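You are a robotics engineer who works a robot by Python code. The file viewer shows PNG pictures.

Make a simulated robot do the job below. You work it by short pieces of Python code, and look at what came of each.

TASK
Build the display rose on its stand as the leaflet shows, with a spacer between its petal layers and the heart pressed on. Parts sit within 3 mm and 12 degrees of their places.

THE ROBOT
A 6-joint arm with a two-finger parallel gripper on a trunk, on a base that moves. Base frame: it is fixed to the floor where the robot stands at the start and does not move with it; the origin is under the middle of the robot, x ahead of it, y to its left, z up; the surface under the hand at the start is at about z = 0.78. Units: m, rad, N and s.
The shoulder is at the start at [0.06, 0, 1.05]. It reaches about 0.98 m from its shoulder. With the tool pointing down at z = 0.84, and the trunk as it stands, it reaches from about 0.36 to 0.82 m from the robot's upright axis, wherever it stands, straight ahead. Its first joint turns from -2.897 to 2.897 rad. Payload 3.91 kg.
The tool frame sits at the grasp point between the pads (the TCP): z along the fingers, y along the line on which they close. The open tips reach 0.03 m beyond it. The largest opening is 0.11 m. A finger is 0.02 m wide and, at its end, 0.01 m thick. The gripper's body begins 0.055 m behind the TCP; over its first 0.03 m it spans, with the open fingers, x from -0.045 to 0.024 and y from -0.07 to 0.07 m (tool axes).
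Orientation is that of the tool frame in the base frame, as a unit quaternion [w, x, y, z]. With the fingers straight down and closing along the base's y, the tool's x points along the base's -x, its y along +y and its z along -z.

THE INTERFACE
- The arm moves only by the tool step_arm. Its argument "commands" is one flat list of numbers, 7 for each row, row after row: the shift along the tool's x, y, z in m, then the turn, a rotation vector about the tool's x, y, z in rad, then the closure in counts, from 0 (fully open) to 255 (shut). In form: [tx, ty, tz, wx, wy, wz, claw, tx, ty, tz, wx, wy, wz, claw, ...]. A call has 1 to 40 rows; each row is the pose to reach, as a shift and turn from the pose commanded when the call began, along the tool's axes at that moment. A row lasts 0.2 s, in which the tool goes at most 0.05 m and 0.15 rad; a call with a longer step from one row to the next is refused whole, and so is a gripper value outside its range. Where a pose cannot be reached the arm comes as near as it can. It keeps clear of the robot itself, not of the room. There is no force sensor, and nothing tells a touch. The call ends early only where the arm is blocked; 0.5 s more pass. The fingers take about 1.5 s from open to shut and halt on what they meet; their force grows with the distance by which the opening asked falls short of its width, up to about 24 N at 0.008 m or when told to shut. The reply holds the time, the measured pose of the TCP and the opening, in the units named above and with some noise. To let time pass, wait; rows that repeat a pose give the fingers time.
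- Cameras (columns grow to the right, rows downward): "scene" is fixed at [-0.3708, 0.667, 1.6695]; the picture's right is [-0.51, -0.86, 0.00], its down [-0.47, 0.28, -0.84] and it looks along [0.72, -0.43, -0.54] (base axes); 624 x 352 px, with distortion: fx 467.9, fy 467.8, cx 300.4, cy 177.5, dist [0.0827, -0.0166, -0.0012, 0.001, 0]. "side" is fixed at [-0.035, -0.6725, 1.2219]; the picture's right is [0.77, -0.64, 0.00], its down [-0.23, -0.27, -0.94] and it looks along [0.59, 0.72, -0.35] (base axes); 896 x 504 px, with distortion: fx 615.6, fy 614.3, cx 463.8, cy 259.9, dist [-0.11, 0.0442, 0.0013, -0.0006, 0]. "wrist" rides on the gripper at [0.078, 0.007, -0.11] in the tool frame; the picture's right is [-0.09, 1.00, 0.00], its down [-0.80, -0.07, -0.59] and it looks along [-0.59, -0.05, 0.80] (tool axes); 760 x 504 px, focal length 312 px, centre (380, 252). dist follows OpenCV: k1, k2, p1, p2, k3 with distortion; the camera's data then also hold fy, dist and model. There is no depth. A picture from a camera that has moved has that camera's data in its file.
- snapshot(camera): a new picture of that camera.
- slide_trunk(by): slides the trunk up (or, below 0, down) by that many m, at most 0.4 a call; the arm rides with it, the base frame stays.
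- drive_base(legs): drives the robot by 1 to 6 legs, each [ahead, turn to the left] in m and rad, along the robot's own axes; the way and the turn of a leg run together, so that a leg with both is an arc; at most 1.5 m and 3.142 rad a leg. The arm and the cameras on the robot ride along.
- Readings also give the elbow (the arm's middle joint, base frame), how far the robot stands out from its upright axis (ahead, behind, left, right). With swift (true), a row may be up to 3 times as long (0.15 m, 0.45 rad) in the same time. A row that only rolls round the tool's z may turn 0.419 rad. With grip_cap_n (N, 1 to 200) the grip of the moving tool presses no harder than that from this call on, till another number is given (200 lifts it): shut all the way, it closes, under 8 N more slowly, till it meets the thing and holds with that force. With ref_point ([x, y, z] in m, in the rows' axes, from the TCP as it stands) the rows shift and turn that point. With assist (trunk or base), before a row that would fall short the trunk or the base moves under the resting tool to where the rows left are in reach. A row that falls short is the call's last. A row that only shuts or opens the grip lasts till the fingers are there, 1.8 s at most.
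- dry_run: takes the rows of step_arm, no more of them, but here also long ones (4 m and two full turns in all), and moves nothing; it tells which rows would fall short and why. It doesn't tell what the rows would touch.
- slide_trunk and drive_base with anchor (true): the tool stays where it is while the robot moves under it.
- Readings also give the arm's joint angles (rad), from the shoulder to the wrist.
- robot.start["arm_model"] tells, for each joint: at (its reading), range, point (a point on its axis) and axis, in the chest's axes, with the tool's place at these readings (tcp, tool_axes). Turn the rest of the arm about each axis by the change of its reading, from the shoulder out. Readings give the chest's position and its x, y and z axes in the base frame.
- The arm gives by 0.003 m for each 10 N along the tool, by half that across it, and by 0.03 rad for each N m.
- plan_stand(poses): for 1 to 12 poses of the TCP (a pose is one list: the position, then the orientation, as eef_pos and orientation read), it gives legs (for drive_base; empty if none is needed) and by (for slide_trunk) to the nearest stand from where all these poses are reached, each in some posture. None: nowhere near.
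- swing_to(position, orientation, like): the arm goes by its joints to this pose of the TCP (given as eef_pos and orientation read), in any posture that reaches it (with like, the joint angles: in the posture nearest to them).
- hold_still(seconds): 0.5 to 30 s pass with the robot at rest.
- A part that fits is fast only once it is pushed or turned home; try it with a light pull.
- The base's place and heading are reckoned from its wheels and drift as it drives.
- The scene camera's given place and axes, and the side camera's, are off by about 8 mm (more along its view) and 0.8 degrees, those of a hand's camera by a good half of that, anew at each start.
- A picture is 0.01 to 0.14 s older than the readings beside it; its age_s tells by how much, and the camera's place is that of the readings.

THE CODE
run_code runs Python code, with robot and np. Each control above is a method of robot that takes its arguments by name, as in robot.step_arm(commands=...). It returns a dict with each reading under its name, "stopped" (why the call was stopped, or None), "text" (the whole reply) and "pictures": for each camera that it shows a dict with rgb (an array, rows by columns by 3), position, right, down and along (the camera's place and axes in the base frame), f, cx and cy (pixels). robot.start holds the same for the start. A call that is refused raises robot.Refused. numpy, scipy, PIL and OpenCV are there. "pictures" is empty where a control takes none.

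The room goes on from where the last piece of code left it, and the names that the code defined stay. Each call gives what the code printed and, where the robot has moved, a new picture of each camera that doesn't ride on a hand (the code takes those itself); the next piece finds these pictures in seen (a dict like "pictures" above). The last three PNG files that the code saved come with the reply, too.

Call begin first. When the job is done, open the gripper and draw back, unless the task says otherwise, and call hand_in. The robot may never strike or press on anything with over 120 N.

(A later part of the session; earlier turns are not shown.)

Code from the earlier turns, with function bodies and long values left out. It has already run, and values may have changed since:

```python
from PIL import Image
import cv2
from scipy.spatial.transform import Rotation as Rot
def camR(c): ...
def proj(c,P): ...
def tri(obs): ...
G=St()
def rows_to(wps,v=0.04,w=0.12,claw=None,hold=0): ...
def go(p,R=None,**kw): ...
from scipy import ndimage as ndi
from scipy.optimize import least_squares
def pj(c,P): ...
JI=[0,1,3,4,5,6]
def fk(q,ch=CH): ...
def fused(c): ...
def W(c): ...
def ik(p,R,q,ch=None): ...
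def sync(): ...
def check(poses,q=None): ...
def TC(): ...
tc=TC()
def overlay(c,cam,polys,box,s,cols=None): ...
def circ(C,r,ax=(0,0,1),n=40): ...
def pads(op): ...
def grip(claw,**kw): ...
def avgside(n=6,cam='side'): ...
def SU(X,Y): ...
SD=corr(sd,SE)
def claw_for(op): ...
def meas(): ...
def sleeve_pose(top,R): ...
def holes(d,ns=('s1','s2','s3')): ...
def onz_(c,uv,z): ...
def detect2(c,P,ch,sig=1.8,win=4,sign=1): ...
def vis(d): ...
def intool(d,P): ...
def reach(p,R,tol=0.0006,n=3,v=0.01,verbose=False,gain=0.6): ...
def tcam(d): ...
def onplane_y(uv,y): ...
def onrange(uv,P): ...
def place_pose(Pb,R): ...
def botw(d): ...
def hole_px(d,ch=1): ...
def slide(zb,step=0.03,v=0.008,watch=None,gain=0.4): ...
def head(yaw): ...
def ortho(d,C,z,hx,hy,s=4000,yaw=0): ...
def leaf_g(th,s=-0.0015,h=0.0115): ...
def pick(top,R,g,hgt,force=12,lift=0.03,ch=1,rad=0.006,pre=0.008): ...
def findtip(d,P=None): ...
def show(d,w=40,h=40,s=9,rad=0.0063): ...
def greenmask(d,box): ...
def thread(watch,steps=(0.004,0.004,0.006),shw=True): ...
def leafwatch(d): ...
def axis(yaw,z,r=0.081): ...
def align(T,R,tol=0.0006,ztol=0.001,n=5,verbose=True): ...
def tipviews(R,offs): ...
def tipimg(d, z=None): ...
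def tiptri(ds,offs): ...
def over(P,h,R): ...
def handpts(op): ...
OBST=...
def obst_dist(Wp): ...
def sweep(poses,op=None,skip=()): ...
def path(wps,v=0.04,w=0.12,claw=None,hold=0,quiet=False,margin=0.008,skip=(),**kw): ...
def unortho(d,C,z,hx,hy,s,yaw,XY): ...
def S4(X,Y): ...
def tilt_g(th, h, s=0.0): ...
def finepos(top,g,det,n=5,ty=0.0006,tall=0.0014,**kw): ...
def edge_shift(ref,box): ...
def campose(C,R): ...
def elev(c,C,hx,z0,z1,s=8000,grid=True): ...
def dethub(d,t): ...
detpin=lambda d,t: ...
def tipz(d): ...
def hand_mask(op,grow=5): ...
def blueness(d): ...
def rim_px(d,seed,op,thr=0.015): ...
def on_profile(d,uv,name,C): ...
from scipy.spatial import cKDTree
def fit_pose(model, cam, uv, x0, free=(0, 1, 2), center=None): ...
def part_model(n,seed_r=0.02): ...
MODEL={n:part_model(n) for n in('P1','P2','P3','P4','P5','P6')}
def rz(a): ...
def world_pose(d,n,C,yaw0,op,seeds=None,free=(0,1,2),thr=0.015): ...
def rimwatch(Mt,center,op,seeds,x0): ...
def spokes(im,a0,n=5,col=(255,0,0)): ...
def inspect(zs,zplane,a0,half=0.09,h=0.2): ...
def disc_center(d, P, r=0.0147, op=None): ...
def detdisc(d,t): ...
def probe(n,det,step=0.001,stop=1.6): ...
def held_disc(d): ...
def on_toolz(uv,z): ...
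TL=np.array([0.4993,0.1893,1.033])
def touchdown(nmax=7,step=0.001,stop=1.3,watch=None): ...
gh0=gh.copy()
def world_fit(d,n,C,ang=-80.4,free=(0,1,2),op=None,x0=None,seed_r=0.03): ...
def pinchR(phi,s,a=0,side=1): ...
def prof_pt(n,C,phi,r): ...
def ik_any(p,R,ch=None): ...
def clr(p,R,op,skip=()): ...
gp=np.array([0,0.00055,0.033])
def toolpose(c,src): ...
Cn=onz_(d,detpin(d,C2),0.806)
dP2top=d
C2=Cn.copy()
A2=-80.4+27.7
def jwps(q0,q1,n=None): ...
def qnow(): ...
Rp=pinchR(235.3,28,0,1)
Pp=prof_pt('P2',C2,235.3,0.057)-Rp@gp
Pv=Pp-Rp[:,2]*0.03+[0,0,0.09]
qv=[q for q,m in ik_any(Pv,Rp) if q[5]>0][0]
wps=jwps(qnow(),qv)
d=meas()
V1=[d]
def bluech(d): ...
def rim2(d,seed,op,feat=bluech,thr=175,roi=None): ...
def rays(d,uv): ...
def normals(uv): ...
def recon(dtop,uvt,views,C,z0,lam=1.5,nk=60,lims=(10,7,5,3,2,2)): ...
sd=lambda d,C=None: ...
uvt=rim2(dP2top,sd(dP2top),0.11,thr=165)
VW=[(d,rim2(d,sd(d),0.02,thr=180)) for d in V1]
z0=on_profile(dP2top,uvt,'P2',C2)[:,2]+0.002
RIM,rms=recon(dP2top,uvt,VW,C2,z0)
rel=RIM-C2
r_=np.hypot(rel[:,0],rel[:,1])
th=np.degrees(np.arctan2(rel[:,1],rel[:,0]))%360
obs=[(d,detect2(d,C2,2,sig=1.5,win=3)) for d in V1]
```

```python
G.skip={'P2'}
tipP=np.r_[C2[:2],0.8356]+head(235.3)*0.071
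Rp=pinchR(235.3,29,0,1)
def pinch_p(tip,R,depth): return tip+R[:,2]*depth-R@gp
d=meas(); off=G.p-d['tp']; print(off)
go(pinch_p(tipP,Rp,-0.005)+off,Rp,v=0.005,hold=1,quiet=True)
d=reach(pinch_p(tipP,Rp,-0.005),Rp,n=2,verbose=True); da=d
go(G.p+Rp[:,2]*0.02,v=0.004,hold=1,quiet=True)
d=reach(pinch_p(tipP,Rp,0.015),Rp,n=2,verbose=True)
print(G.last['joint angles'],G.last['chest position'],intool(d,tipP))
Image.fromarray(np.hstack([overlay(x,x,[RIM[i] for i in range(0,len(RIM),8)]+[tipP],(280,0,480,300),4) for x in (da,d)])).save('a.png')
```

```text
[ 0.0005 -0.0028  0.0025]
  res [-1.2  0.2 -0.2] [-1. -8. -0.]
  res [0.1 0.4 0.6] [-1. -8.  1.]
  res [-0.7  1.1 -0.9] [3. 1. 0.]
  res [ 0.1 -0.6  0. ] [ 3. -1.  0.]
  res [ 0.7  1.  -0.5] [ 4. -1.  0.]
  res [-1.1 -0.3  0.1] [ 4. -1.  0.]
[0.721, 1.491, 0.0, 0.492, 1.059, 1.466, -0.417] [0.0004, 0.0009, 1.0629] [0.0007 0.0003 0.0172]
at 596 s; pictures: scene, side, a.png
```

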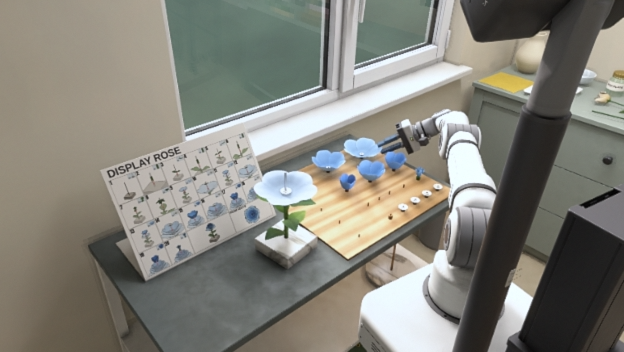

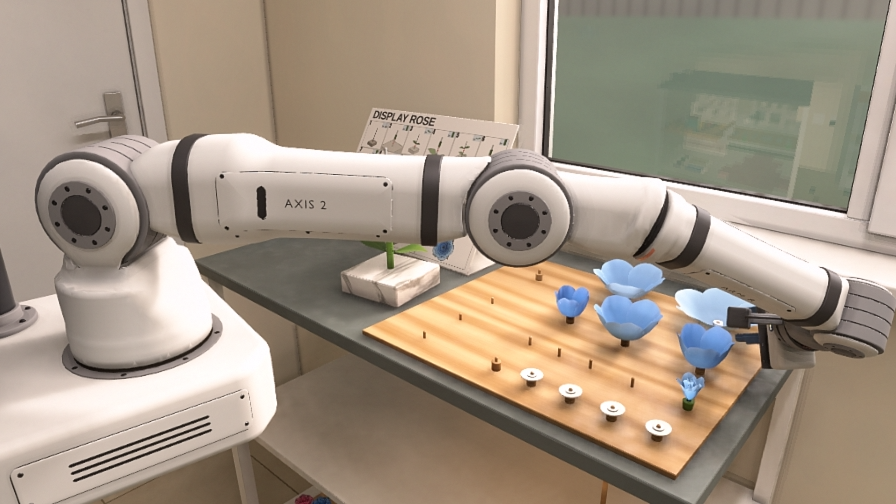

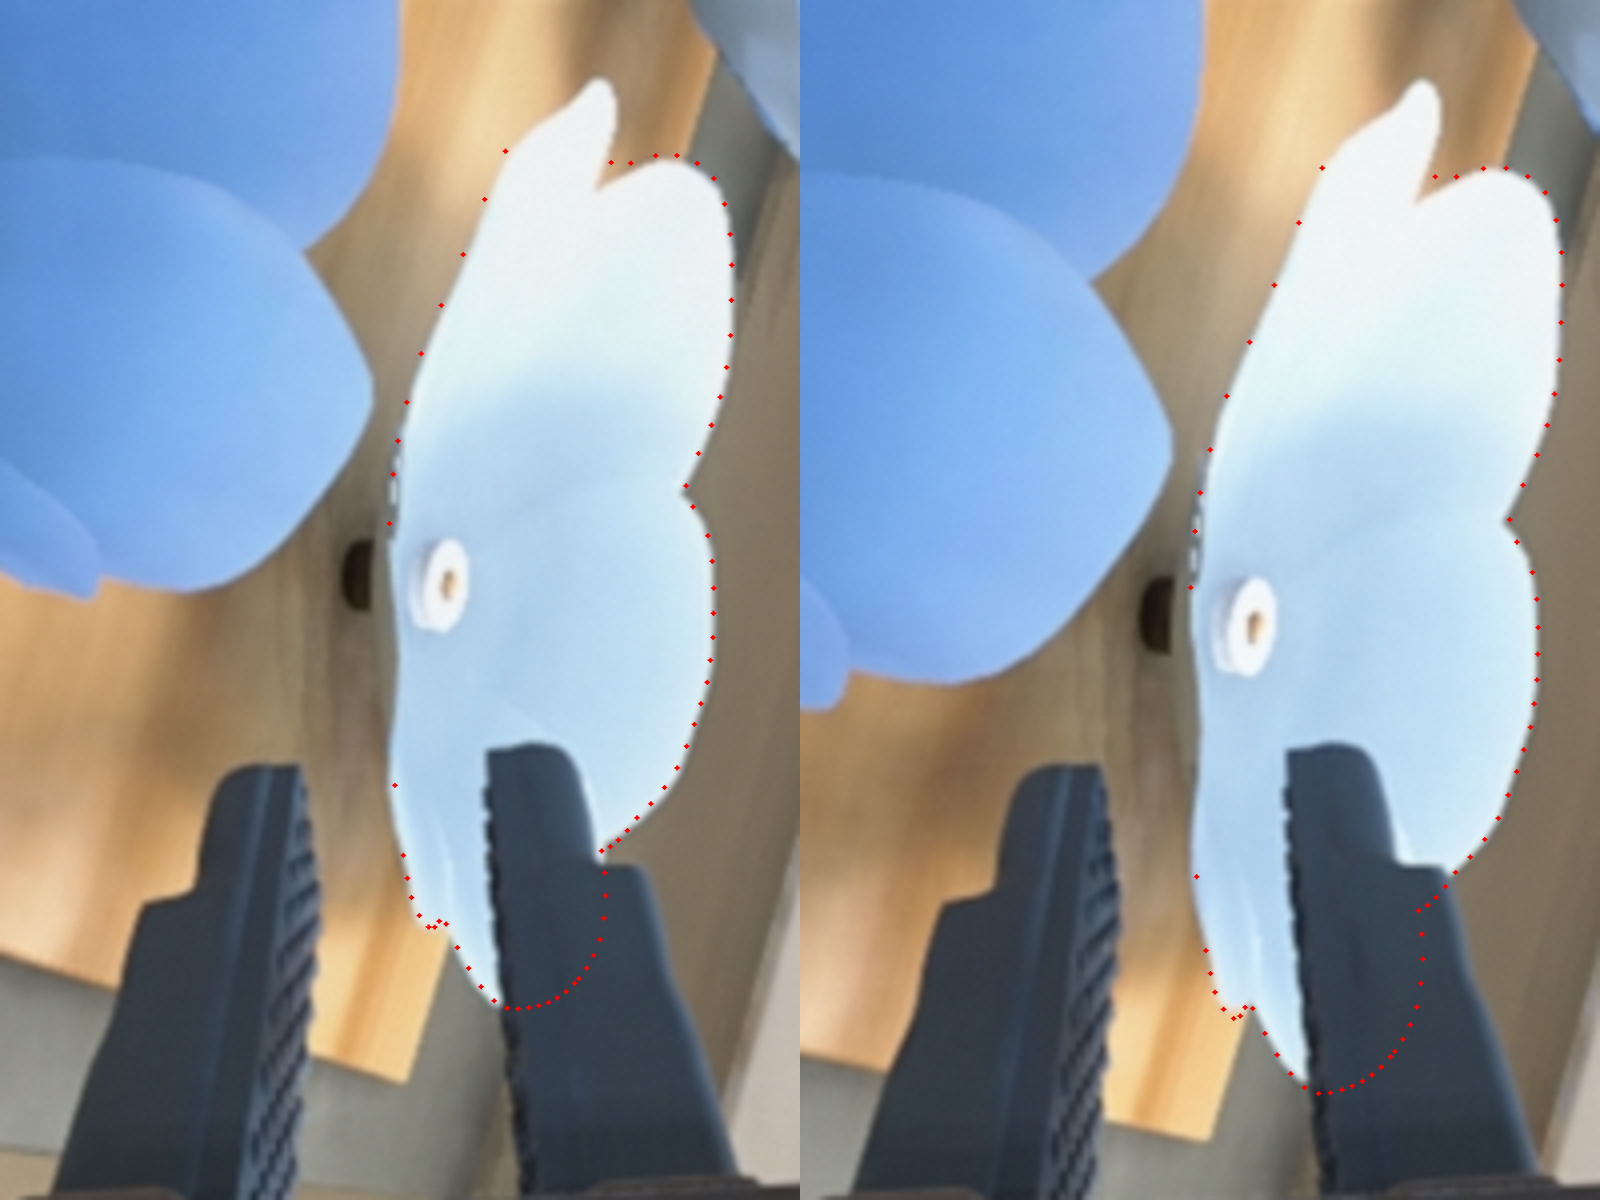

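```python
d0=d
def inhand_model(d,uv,RIMw,lim=4):
    dist,idx=cKDTree(pj(d,RIMw)).query(uv); k=dist<lim
    o,V=rays(d,uv[k]); V/=np.linalg.norm(V,axis=1)[:,None]
    P=o+V*np.linalg.norm(RIMw[idx[k]]-o,axis=1)[:,None]
    return (P-d['tp'])@d['tR']
# complete the rim by five-fold symmetry
have=np.degrees(np.arctan2(*(RIM-C2)[:,1::-1].T))%360
ext=(RIM-C2)@rz(144).T+C2; te=np.degrees(np.arctan2(*(ext-C2)[:,1::-1].T))%360
gap=np.array([np.abs((have-t+180)%360-180).min()>1.5 for t in te]); RIM2=np.vstack([RIM,ext[gap]])
sdP=[(400,110),(420,150),(400,170)]
uv0=rim2(d0,sdP,0.02,thr=185); Mt=inhand_model(d0,uv0,RIM2); print(len(uv0),len(Mt))
Ct=intool(d0,C2); up0=d0['tR'].T@[0,0,1]; print(Ct,up0)
def tracker(Mt,Ct,seeds,op,thr=185,free=(0,1,2,3,4,5),feat=bluech):
    st={'x':np.zeros(6)}
    def w(d):
        x,rms,n,_=fit_pose(Mt,tc,rim2(d,seeds,st.get('op',op),thr=thr,feat=feat),st['x'],free,Ct); st['x']=x
        return np.degrees(x[:3]).round(1).tolist(),(x[3:]*1000).round(1).tolist(),round(float(rms),2),int(n)
    w.st=st; return w
tw=tracker(Mt,Ct,sdP,0.02); print(tw(d0))
print(grip(claw_for(0.008))); d=meas(); tw.st['op']=0.008; print(tw(d))
print(grip(255,grip_cap_n=7)); d1=meas(); tw.st['op']=0.002; print(tw(d1))
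Image.fromarray(np.hstack([overlay(x,tc,[Mt[i] for i in range(0,len(Mt),8)]+[Ct],(280,0,480,300),4) for x in (d,d1)])).save('a.png')
```

```text
467 456
[0.0007 0.0091 0.0936] [-0.0016  0.8728 -0.488 ]
([0.0, 0.0, 0.0], [0.0, 0.0, 0.0], 0.0, 456)
0.0081
([0.0, -0.0, -0.0], [0.2, 0.1, -0.5], 0.23, 372)
0.0032
([-0.4, 0.0, 0.8], [0.3, 0.2, -0.2], 0.26, 371)
at 597 s; pictures: scene, side, a.png
```

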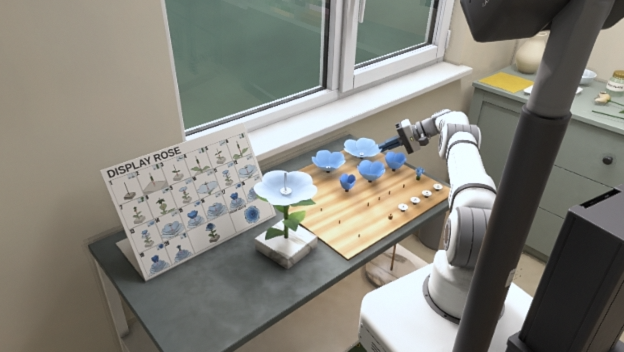

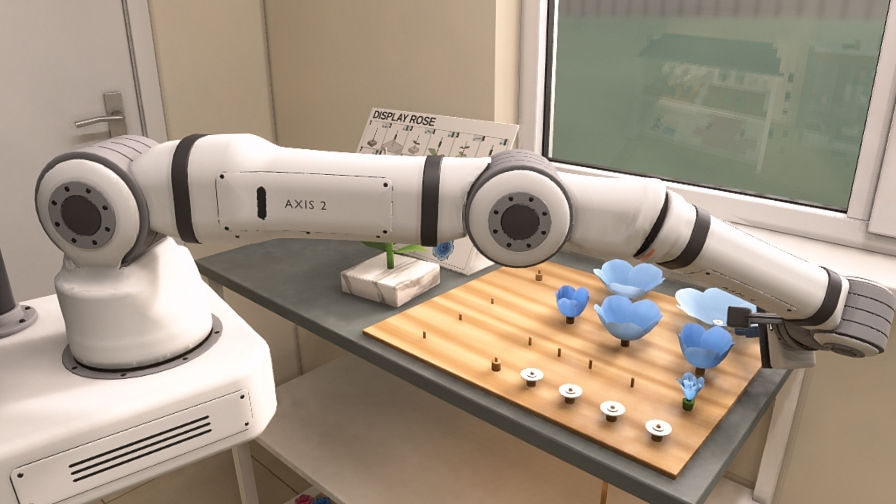

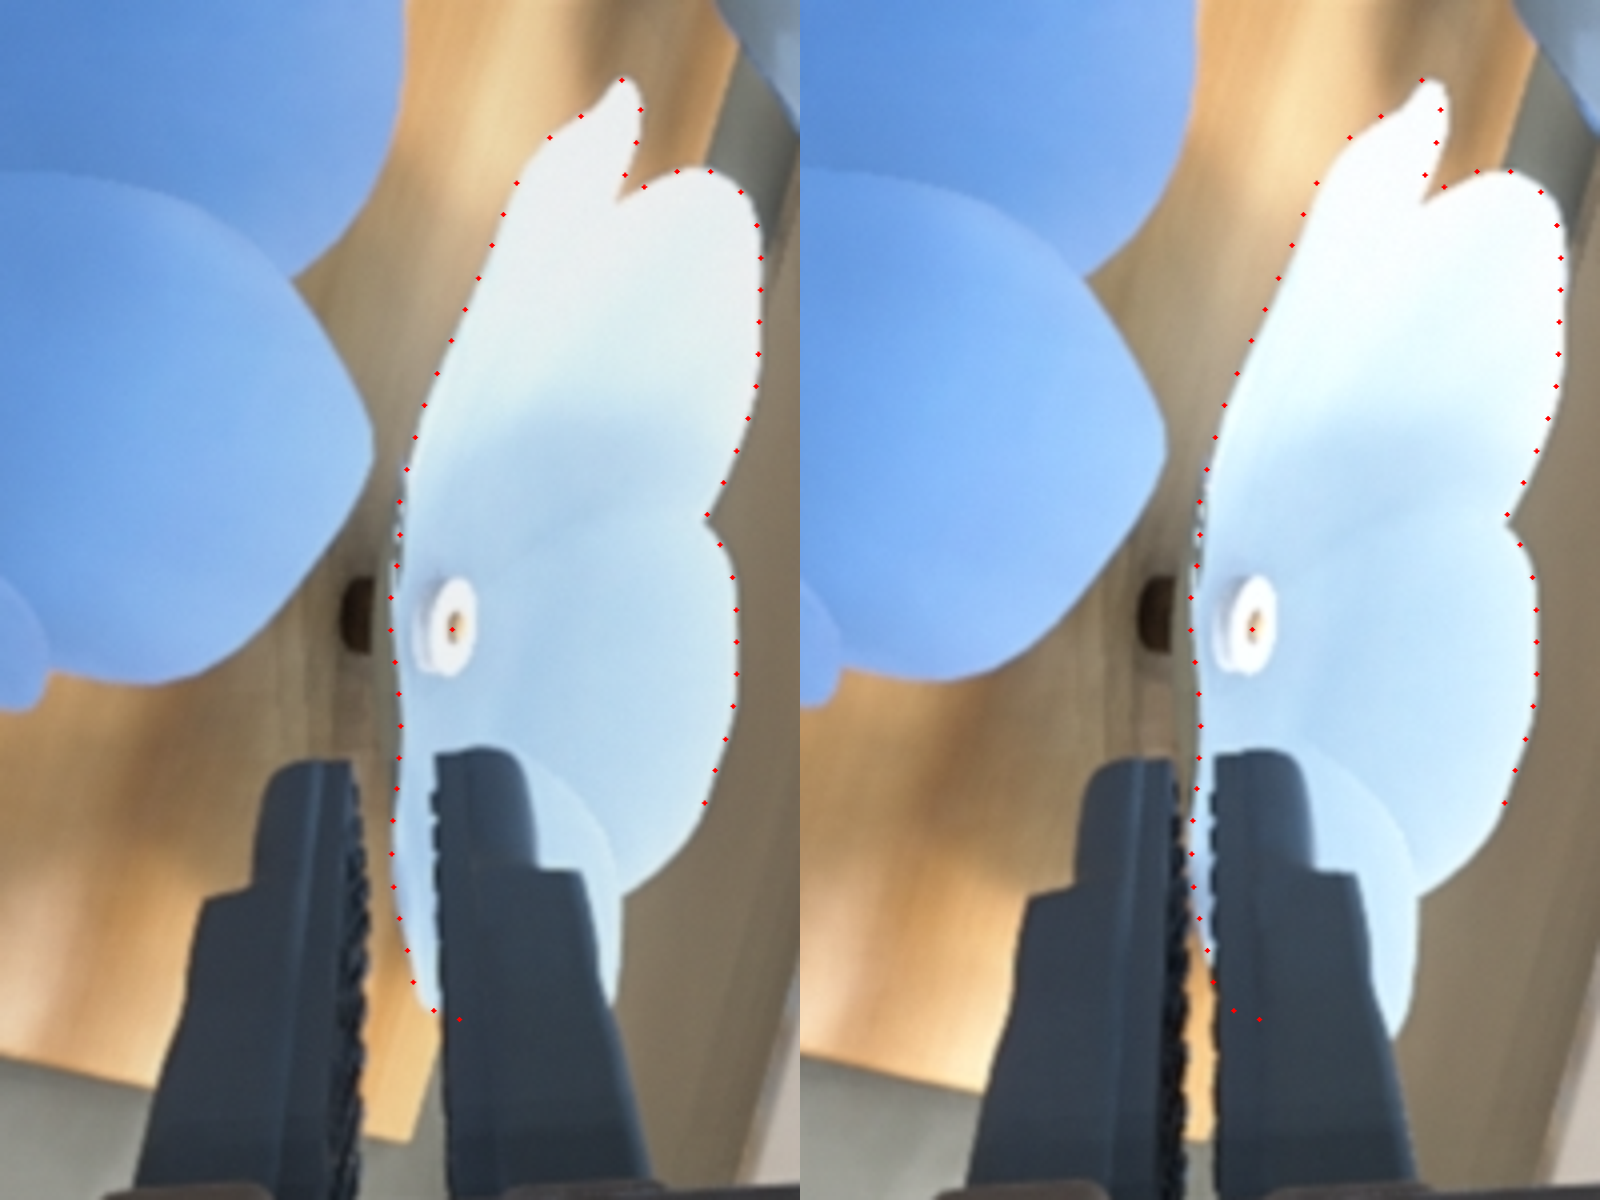

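```python
robot.hold_still(seconds=0.5)
print(grip(255,grip_cap_n=18)); d=meas(); print(tw(d))
for dz in(0.003,0.004,0.008,0.025):
    go(G.p+[0,0,dz],v=0.002 if dz<0.01 else 0.006,hold=1,quiet=True); d=meas(); print(G.last['opening'],tw(d))
Image.fromarray(np.hstack([overlay(x,tc,[Mt[i] for i in range(0,len(Mt),8)]+[Ct],(280,0,480,300),4) for x in (d,)])).save('a.png')
```

```text
0.0022
([-1.4, 0.1, 0.9], [0.4, 1.5, -0.7], 0.29, 371)
0.0022 ([-1.5, 0.1, 0.9], [0.4, 1.6, -0.4], 0.26, 371)
0.0024 ([-2.0, 0.2, 0.9], [0.4, 2.3, -0.4], 0.26, 371)
0.0024 ([-2.3, 0.1, 0.9], [0.3, 2.7, -0.4], 0.32, 370)
0.0024 ([-2.6, 0.0, 1.1], [0.5, 2.9, -0.7], 0.33, 320)
at 603 s; pictures: scene, side, a.png
```

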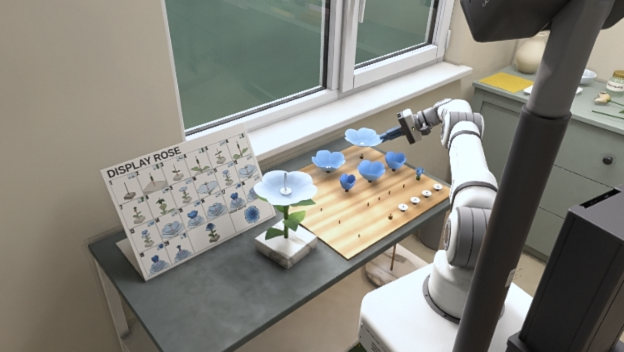

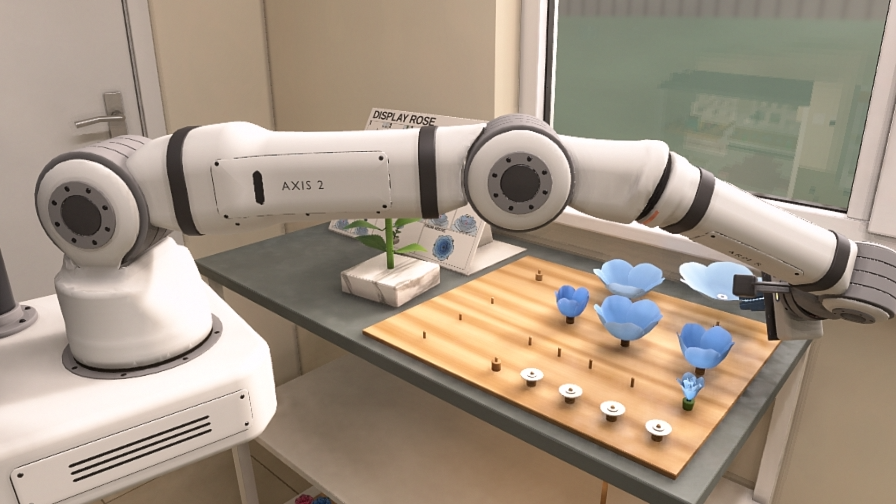

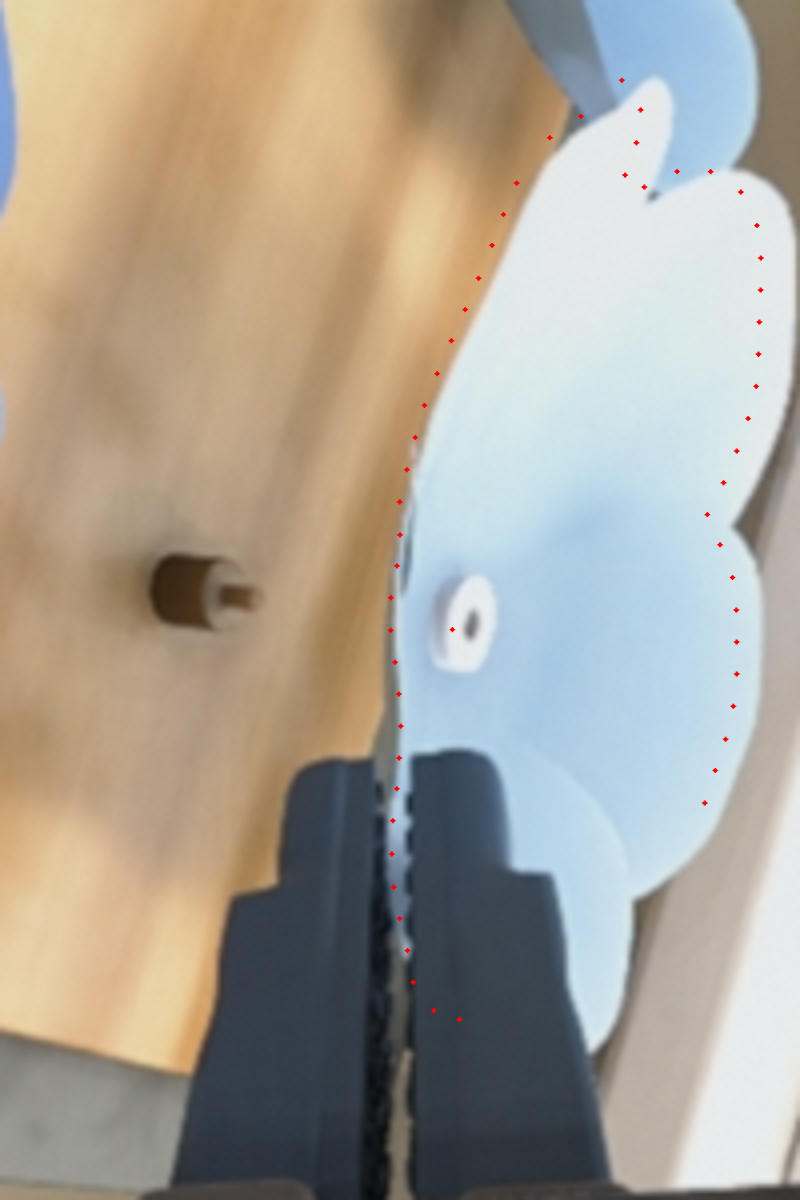

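```python
for i in range(2):
    robot.hold_still(seconds=1.5); d=meas(); print(tw(d))
def set_held(tw,Ct,up0,ref0,hgt=0.006):
    x=tw.st['x']; Q=Rot.from_rotvec(x[:3]).as_matrix()
    G.top=Ct+x[3:]; G.up=Q@up0; G.bot=G.top-G.up*hgt; G.ref=Q@ref0
def R_place(phi):
    a=G.ref-G.up*(G.ref@G.up); a/=np.linalg.norm(a)
    return np.c_[head(phi),head(phi+90),[0,0,1]]@np.c_[a,np.cross(G.up,a),G.up].T
ref0=d0['tR'].T@head(235.3)
set_held(tw,Ct,up0,ref0); print(G.top,G.up)
del OBST['P2']; G.skip=set()
G.held=np.array([G.top+(0.072*head(a)+[0,0,0.03])@R_place(0) for a in range(0,360,20)]+[G.bot])
for phi in(180.2,252.2,324.2,108.2):
    R=R_place(phi)
    for z in(1.06,0.9755):
        p=place_pose(np.r_[TL[:2],z],R)
        print(phi,z,clr(p,R,0.014),[(q[JI].round(2).tolist(),round(m,2)) for q,m in ik_any(p,R)])
print(qnow())
```

```text
([-2.8, 0.1, 1.0], [0.5, 3.2, -1.0], 0.33, 317)
([-2.9, 0.2, 1.0], [0.5, 3.3, -1.4], 0.3, 320)
[0.0012 0.0124 0.0921] [-0.0187  0.8464 -0.5323]
180.2 1.06 [(76, 'rod'), (85, 'rose'), (107, 'leaves')] [([-0.8, -0.13, 2.54, -1.71, 0.66, -2.49], np.float64(0.02)), ([-0.8, -0.13, 2.54, 1.43, -0.66, 0.66], np.float64(0.02))]
180.2 0.9755 [(1, 'rose'), (23, 'leaves'), (47, 'rod')] []
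252.2 1.06 [(76, 'rod'), (85, 'rose'), (107, 'leaves')] [([0.16, 0.11, 2.27, -1.88, -1.07, 2.43], np.float64(0.3)), ([0.16, 0.11, 2.27, 1.26, 1.07, -0.71], np.float64(0.3))]
252.2 0.9755 [(1, 'rose'), (23, 'leaves'), (47, 'rod')] [([0.16, 0.3, 2.34, -1.74, -1.01, 2.15], np.float64(0.22)), ([0.16, 0.3, 2.34, 1.4, 1.01, -0.99], np.float64(0.22))]
324.2 1.06 [(76, 'rod'), (85, 'rose'), (107, 'leaves')] [([-0.06, 0.74, 1.26, -2.52, -1.95, 2.22], np.float64(0.05)), ([-0.06, 0.74, 1.26, 0.62, 1.95, -0.92], np.float64(0.05))]
324.2 0.9755 [(1, 'rose'), (23, 'leaves'), (47, 'rod')] [([-0.06, 0.83, 1.33, -2.55, -1.82, 2.12], np.float64(0.19)), ([-0.06, 0.83, 1.33, 0.59, 1.82, -1.02], np.float64(0.19))]
108.2 1.06 [(76, 'rod'), (85, 'rose'), (107, 'leaves')] [([-0.88, 0.53, 1.64, 2.34, -1.65, 0.77], np.float64(0.36)), ([-0.88, 0.53, 1.64, -0.8, 1.65, -2.37], np.float64(0.36))]
108.2 0.9755 [(1, 'rose'), (23, 'leaves'), (47, 'rod')] [([-0.88, 0.65, 1.7, 2.35, -1.53, 0.9], np.float64(0.48)), ([-0.88, 0.65, 1.7, -0.8, 1.53, -2.24], np.float64(0.48))]
[ 0.7253  1.4057  0.      0.5583  1.0638  1.48   -0.4073]
at 606 s; pictures: scene, side
```

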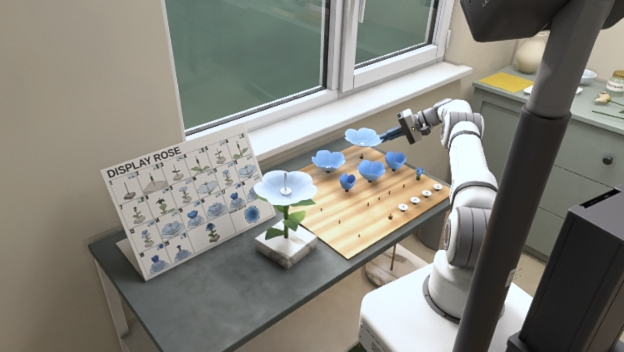

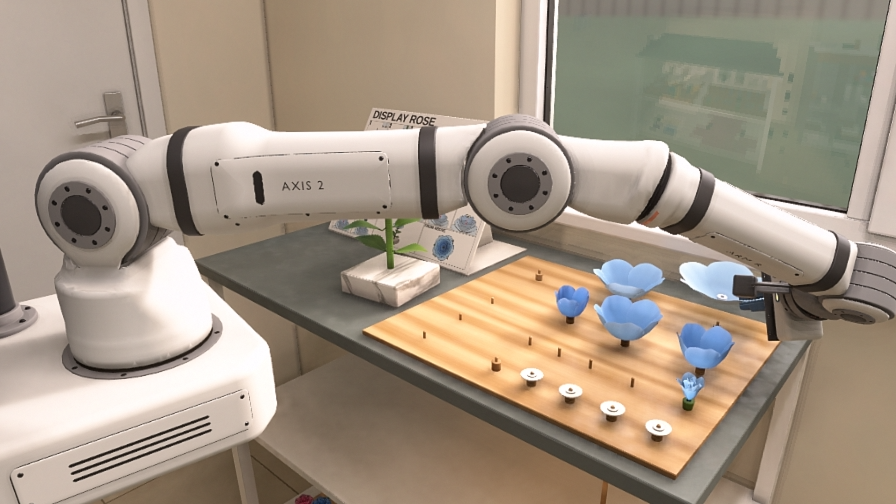

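```python
R2=R_place(324.2)
b0=G.p+G.R@G.bot; print(b0)
wps=[(place_pose(b0+[-0.03,0.03,0.07],R_place(235.3)),R_place(235.3))]
for t in np.linspace(0,1,7)[1:]:
    R=R_place(235.3+(324.2-235.3)*t**1.5); b=(1-t)*(b0+[-0.03,0.03,0.07])+t*np.r_[TL[:2]+head(324)[:2]*0.03,1.05]; b[2]=min(1.05,b0[2]+0.07+t*0.25)
    wps.append((place_pose(b,R),R))
poses,_=rows_to(wps,0.025,0.07); bad,Q=check(poses); print(bad,Q[::5,JI].round(2),sweep(poses))
path(wps,v=0.025,w=0.07,hold=2)
d=meas(); print(tw(d),botw(d)-TL)
Image.fromarray(overlay(d,d,[TL,botw(d)],(0,0,760,504),2)).save('a.png')
```

```text
[ 0.7783 -0.2818  0.8468]
limit joint 5 [[ 0.72  1.4   0.56  1.06  1.48 -0.4 ]
 [ 0.7   1.03  1.07  1.03  1.38 -0.53]
 [ 0.63  0.84  1.3   0.99  1.44 -0.62]
 [ 0.52  0.74  1.35  0.9   1.59 -0.66]
 [ 0.38  0.72  1.33  0.81  1.72 -0.73]
 [ 0.22  0.75  1.28  0.72  1.84 -0.81]
 [ 0.04  0.79  1.2   0.64  1.95 -0.89]] [(0.0302, 'rod'), (0.031, 'P5'), (0.0507, 'P4')]
Traceback (most recent call last):
  File "code112", line 8, in <module>
    path(wps,v=0.025,w=0.07,hold=2)
    ~~~~^^^^^^^^^^^^^^^^^^^^^^^^^^^
  File "code59", line 47, in path
    return _path(wps,v=v,w=w,claw=claw,hold=hold,quiet=quiet,**kw)
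  File "code42", line 5, in path
    if bad and not force: raise RuntimeError('check: %s %s'%(bad,Q[-1]))
                          ^^^^^^^^^^^^^^^^^^^^^^^^^^^^^^^^^^^^^^^^^^^^^^
RuntimeError: check: limit joint 5 [-0.0294  0.8136  0.      1.1504  0.6065  1.9976 -0.9216]
at 606 s; pictures: none, as the robot has not moved
```

```python
wps=[(place_pose(b0+[-0.03,0.03,0.07],R_place(235.3)),R_place(235.3))]
for t in np.linspace(0,1,7)[1:]:
    R=R_place(235.3+(324.2-235.3)*t**1.5); b=(1-t)*(b0+[-0.03,0.03,0.07])+t*np.r_[TL[:2]+head(225)[:2]*0.03,1.05]; b[2]=min(1.052,b0[2]+0.07+t*0.25)
    wps.append((place_pose(b,R),R))
poses,_=rows_to(wps,0.025,0.07); bad,Q=check(poses); print(bad,Q[::5,JI].round(2),Q[-1],sweep(poses))
path(wps,v=0.025,w=0.07,hold=2)
d=meas(); print(tw(d),botw(d)-TL)
Image.fromarray(overlay(d,d,[TL,botw(d)],(0,0,760,504),2)).save('a.png')
```

```text
None [[ 0.72  1.4   0.56  1.06  1.48 -0.4 ]
 [ 0.7   1.03  1.07  1.03  1.38 -0.54]
 [ 0.64  0.82  1.34  0.98  1.43 -0.64]
 [ 0.53  0.69  1.43  0.89  1.58 -0.7 ]
 [ 0.4   0.65  1.44  0.8   1.7  -0.77]
 [ 0.23  0.66  1.44  0.7   1.8  -0.87]
 [ 0.05  0.68  1.4   0.61  1.88 -0.96]] [-0.0258  0.6896  0.      1.3751  0.5809  1.916  -0.9853] [(0.031, 'P5'), (0.0316, 'rod'), (0.0507, 'P4')]
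at [0.5473 0.1194 1.0966] err mm [ 4.   2.  -2.3] rot [0.    0.007 0.001] open 0.0024 t 612.7
([-3.8, -1.2, 1.0], [-0.3, 5.9, 7.4], 0.67, 335) [-0.0178 -0.0187  0.0182]
at 613 s; pictures: scene, side, a.png
```

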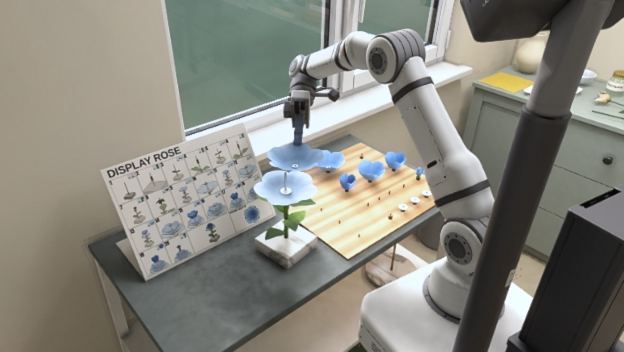

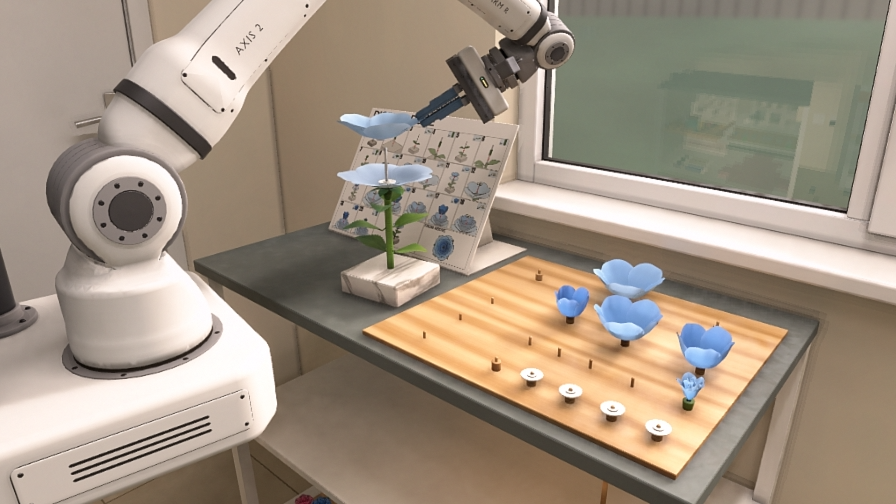

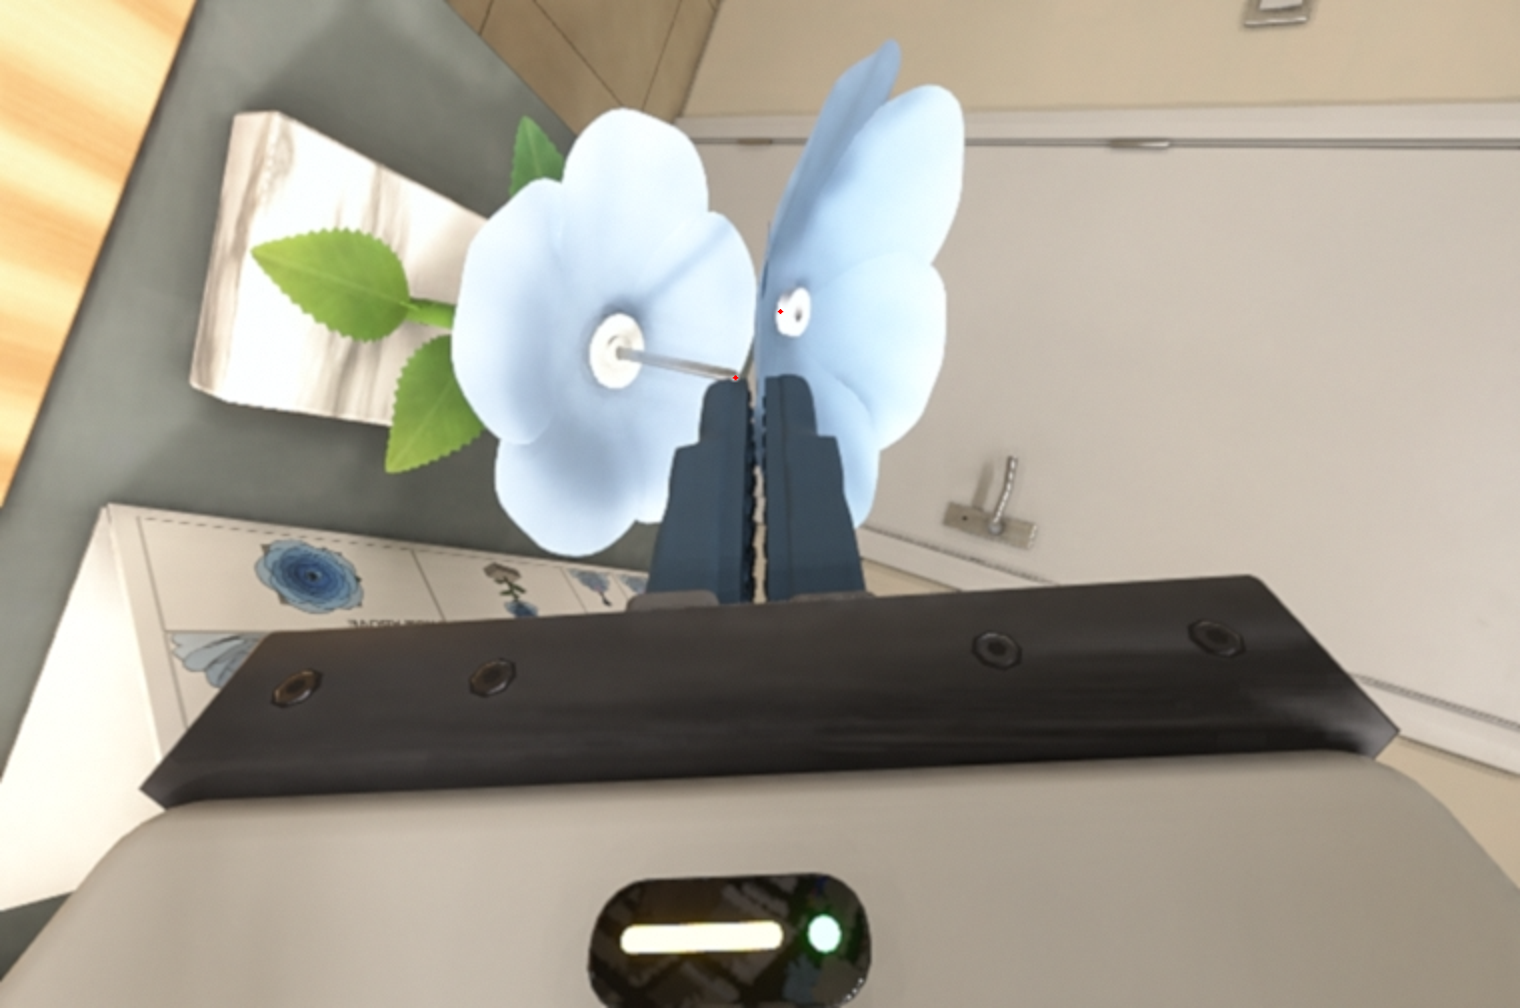

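```python
def tracker(Mt,Ct,seeds,op,thr=185,free=(0,1,2,3,4,5),feat=bluech,roi=None,x0=None):
    st={'x':np.zeros(6) if x0 is None else np.array(x0)}
    def w(d):
        x,rms,n,_=fit_pose(Mt,tc,rim2(d,seeds,st.get('op',op),thr=thr,feat=feat,roi=roi),st['x'],free,Ct); st['x']=x
        return np.degrees(x[:3]).round(1).tolist(),(x[3:]*1000).round(1).tolist(),round(float(rms),2),int(n)
    w.st=st; return w
def bdiff(d):
    im=d['rgb'].astype('f4'); return ndi.gaussian_filter(im[...,2]-im[...,0],0.6)
roi=np.zeros((504,760),bool); roi[:,384:]=True
x0=np.r_[np.radians([-2.9,0.2,1.0]),0.0005,0.0033,-0.0007]
tw=tracker(Mt,Ct,[(420,150),(430,100)],0.003,thr=6,feat=bdiff,roi=roi,x0=x0)
print(tw(d))
hp=detect2(d,d['tp']+d['tR']@G.top,2,sig=1.3,win=4); print(hp,pj(tc,Ct+tw.st['x'][3:]))
go(place_pose(TL+[0,0,0.018]-np.array([0.0035,0.0025,-0.001]),R2),R2,v=0.01,hold=1,quiet=True)
d=align(TL+[0,0,0.012],R2,n=2); print(tw(d))
s_=avgside(4); v=proj(SD,TL).astype(int); u=pj(tc,G.bot).astype(int)
rimt=lambda: (Mt-Ct)@Rot.from_rotvec(tw.st['x'][:3]).as_matrix().T+Ct+tw.st['x'][3:]
rw_=d['tp']+rimt()@d['tR'].T
Image.fromarray(np.hstack([overlay(d,d,[TL,botw(d),d['tp']+d['tR']@G.top,TL-[0,0,0.03],TL-[0,0,0.055]],(u[0]-70,u[1]-40,u[0]+30,u[1]+40),10),overlay(s_,SD,[botw(d),TL,TL-[0,0,0.03]]+list(rw_[::12]),(v[0]-50,v[1]-40,v[0]+50,v[1]+40),10)])).save('a.png')
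```

```text
([-3.2, 0.4, 1.1], [0.4, 3.5, -2.0], 0.44, 291)
[399.1748 158.0596] [398.5275 157.4975]
  off [ 0.9 -0.5 -5.5] [-0. -9. -0.]
  off [ 0.5  0.1 -0.3] [ 3. -7.  0.]
([-3.1, 0.5, 1.2], [0.5, 3.2, -3.3], 0.41, 297)
at 614 s; pictures: scene, side, a.png
```

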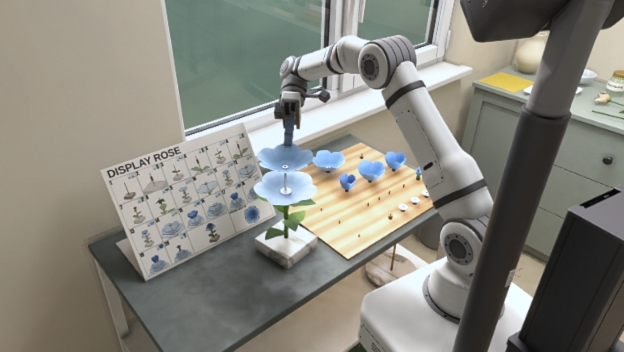

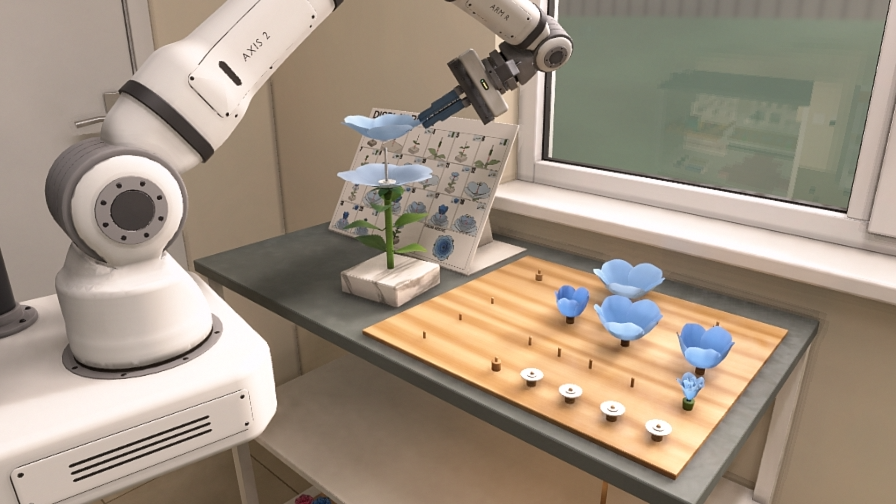

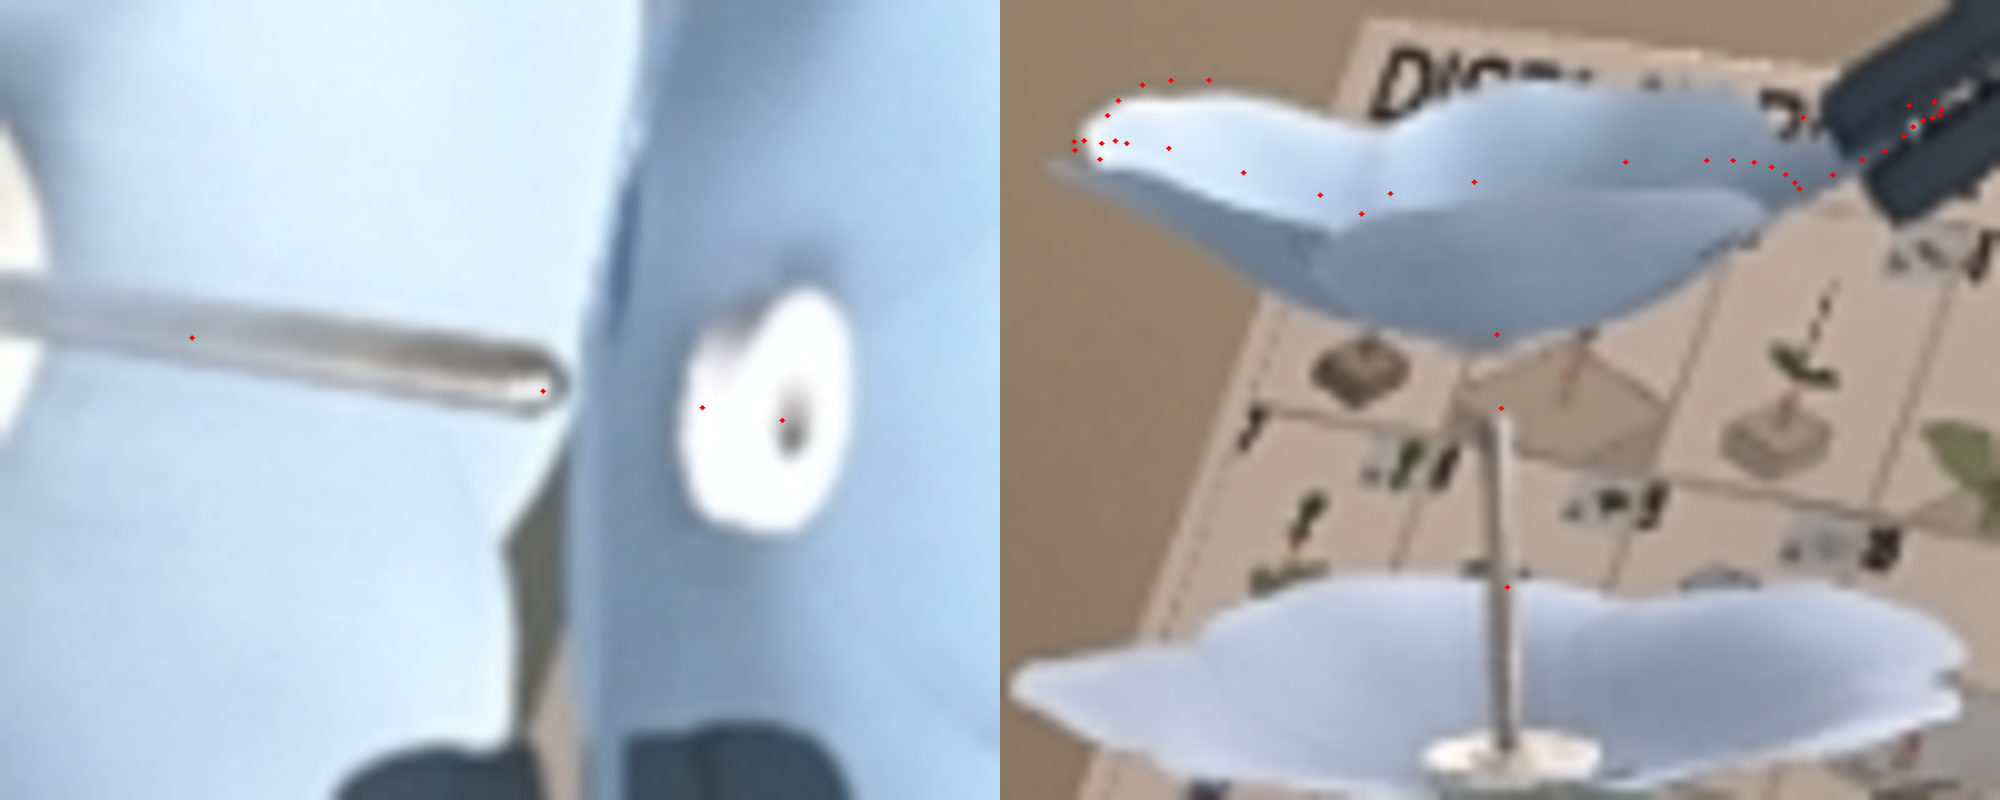

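```python
RT=(RIM2-d0['tp'])@d0['tR']   # full rim in the tool frame at the pick
ang=np.arctan2(*(RIM2-C2)[:,1::-1].T); RT=RT[np.argsort(ang)]
def rim_in_tool(x): return (RT-Ct)@Rot.from_rotvec(x[:3]).as_matrix().T+Ct+x[3:]
s_=avgside(6)
def edgescore(img,uv,sig=0.6):
    im=img['rgb'].astype('f4'); t=np.roll(uv,-3,0)-np.roll(uv,3,0); t/=np.linalg.norm(t,axis=1)[:,None]+1e-9; n=np.c_[-t[:,1],t[:,0]]
    w_=np.minimum(np.linalg.norm(np.roll(uv,-3,0)-np.roll(uv,3,0),axis=1),2.5)
    g=0
    for ch in range(3):
        a=ndi.gaussian_filter(im[...,ch],sig)
        f=lambda q: ndi.map_coordinates(a,[q[:,1]-0.5,q[:,0]-0.5],order=1)
        g=g+(f(uv+0.6*n)-f(uv-0.6*n))**2
    return (np.minimum(np.sqrt(g),60)*w_).sum()
xr=np.r_[np.radians([-3.0,0.3,1.0]),G.top-Ct]
Pw=d['tp']+rim_in_tool(xr)@d['tR'].T
rad=head(328)
sub={'rgb':s_['rgb'][90:170,320:450]}
best=[]
for a in np.arange(-6,4,0.25):
    for z in np.arange(-5,3,0.25):
        best.append((edgescore(sub,proj(SD,Pw+rad*a/1000+[0,0,z/1000])-[320,90]),a,z))
best.sort(reverse=True); print(best[:5])
a,z=best[0][1:]
def rodline(img,cam,z0,z1,n=12,half=0.006):
    vv=TL[:2]-cam['position'][:2]; vv/=np.linalg.norm(vv); ax=np.array([vv[1],-vv[0],0]); us=np.linspace(-half,half,49)
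    P=np.r_[TL[:2],0]+us[None,:,None]*ax+np.linspace(z0,z1,n)[:,None,None]*np.array([0,0,1.])
    uv=proj(cam,P.reshape(-1,3)).reshape(n,-1,2)-0.5
    im=img['rgb'].astype('f4'); pr=np.stack([ndi.map_coordinates(im[...,c],[uv[...,1],uv[...,0]],order=1) for c in range(3)],-1).mean(0)
    return us,pr,ax
us,pr,ax=rodline(s_,SD,0.985,1.002); b=pr[:,2]-pr[:,0]; wgt=np.maximum(np.median(np.r_[b[:8],b[-8:]])-b,0); print('rod in side',(us*wgt**2).sum()/(wgt**2).sum()*1000,ax)
us,pr,ax=rodline(d,d,1.0,1.028); b=pr[:,2]; wgt=np.clip(np.median(np.r_[b[:8],b[-8:]])-b,0,40); print('rod in wrist',(us*wgt).sum()/(wgt).sum()*1000,ax)
Image.fromarray(overlay(s_,SD,[botw(d)+rad*a/1000+[0,0,z/1000],TL,TL-[0,0,0.04]]+list((Pw+rad*a/1000+[0,0,z/1000])[::10]),(v[0]-50,v[1]-40,v[0]+50,v[1]+40),14)).save('a.png')
print(botw(d)-TL)
```

```text
[(np.float64(44491.468681995), np.float64(-3.0), np.float64(-2.75)), (np.float64(44458.07064161668), np.float64(-2.75), np.float64(-2.75)), (np.float64(44452.44135718109), np.float64(-2.75), np.float64(-2.5)), (np.float64(44442.57016679796), np.float64(-3.0), np.float64(-2.5)), (np.float64(44407.83999519228), np.float64(-3.25), np.float64(-2.75))]
rod in side -0.8817190056519731 [ 0.8483 -0.5296  0.    ]
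rod in wrist -0.2561325076924478 [0.8573 0.5149 0.    ]
[-0.0005 -0.0001  0.0123]
at 614 s; pictures: a.png
```

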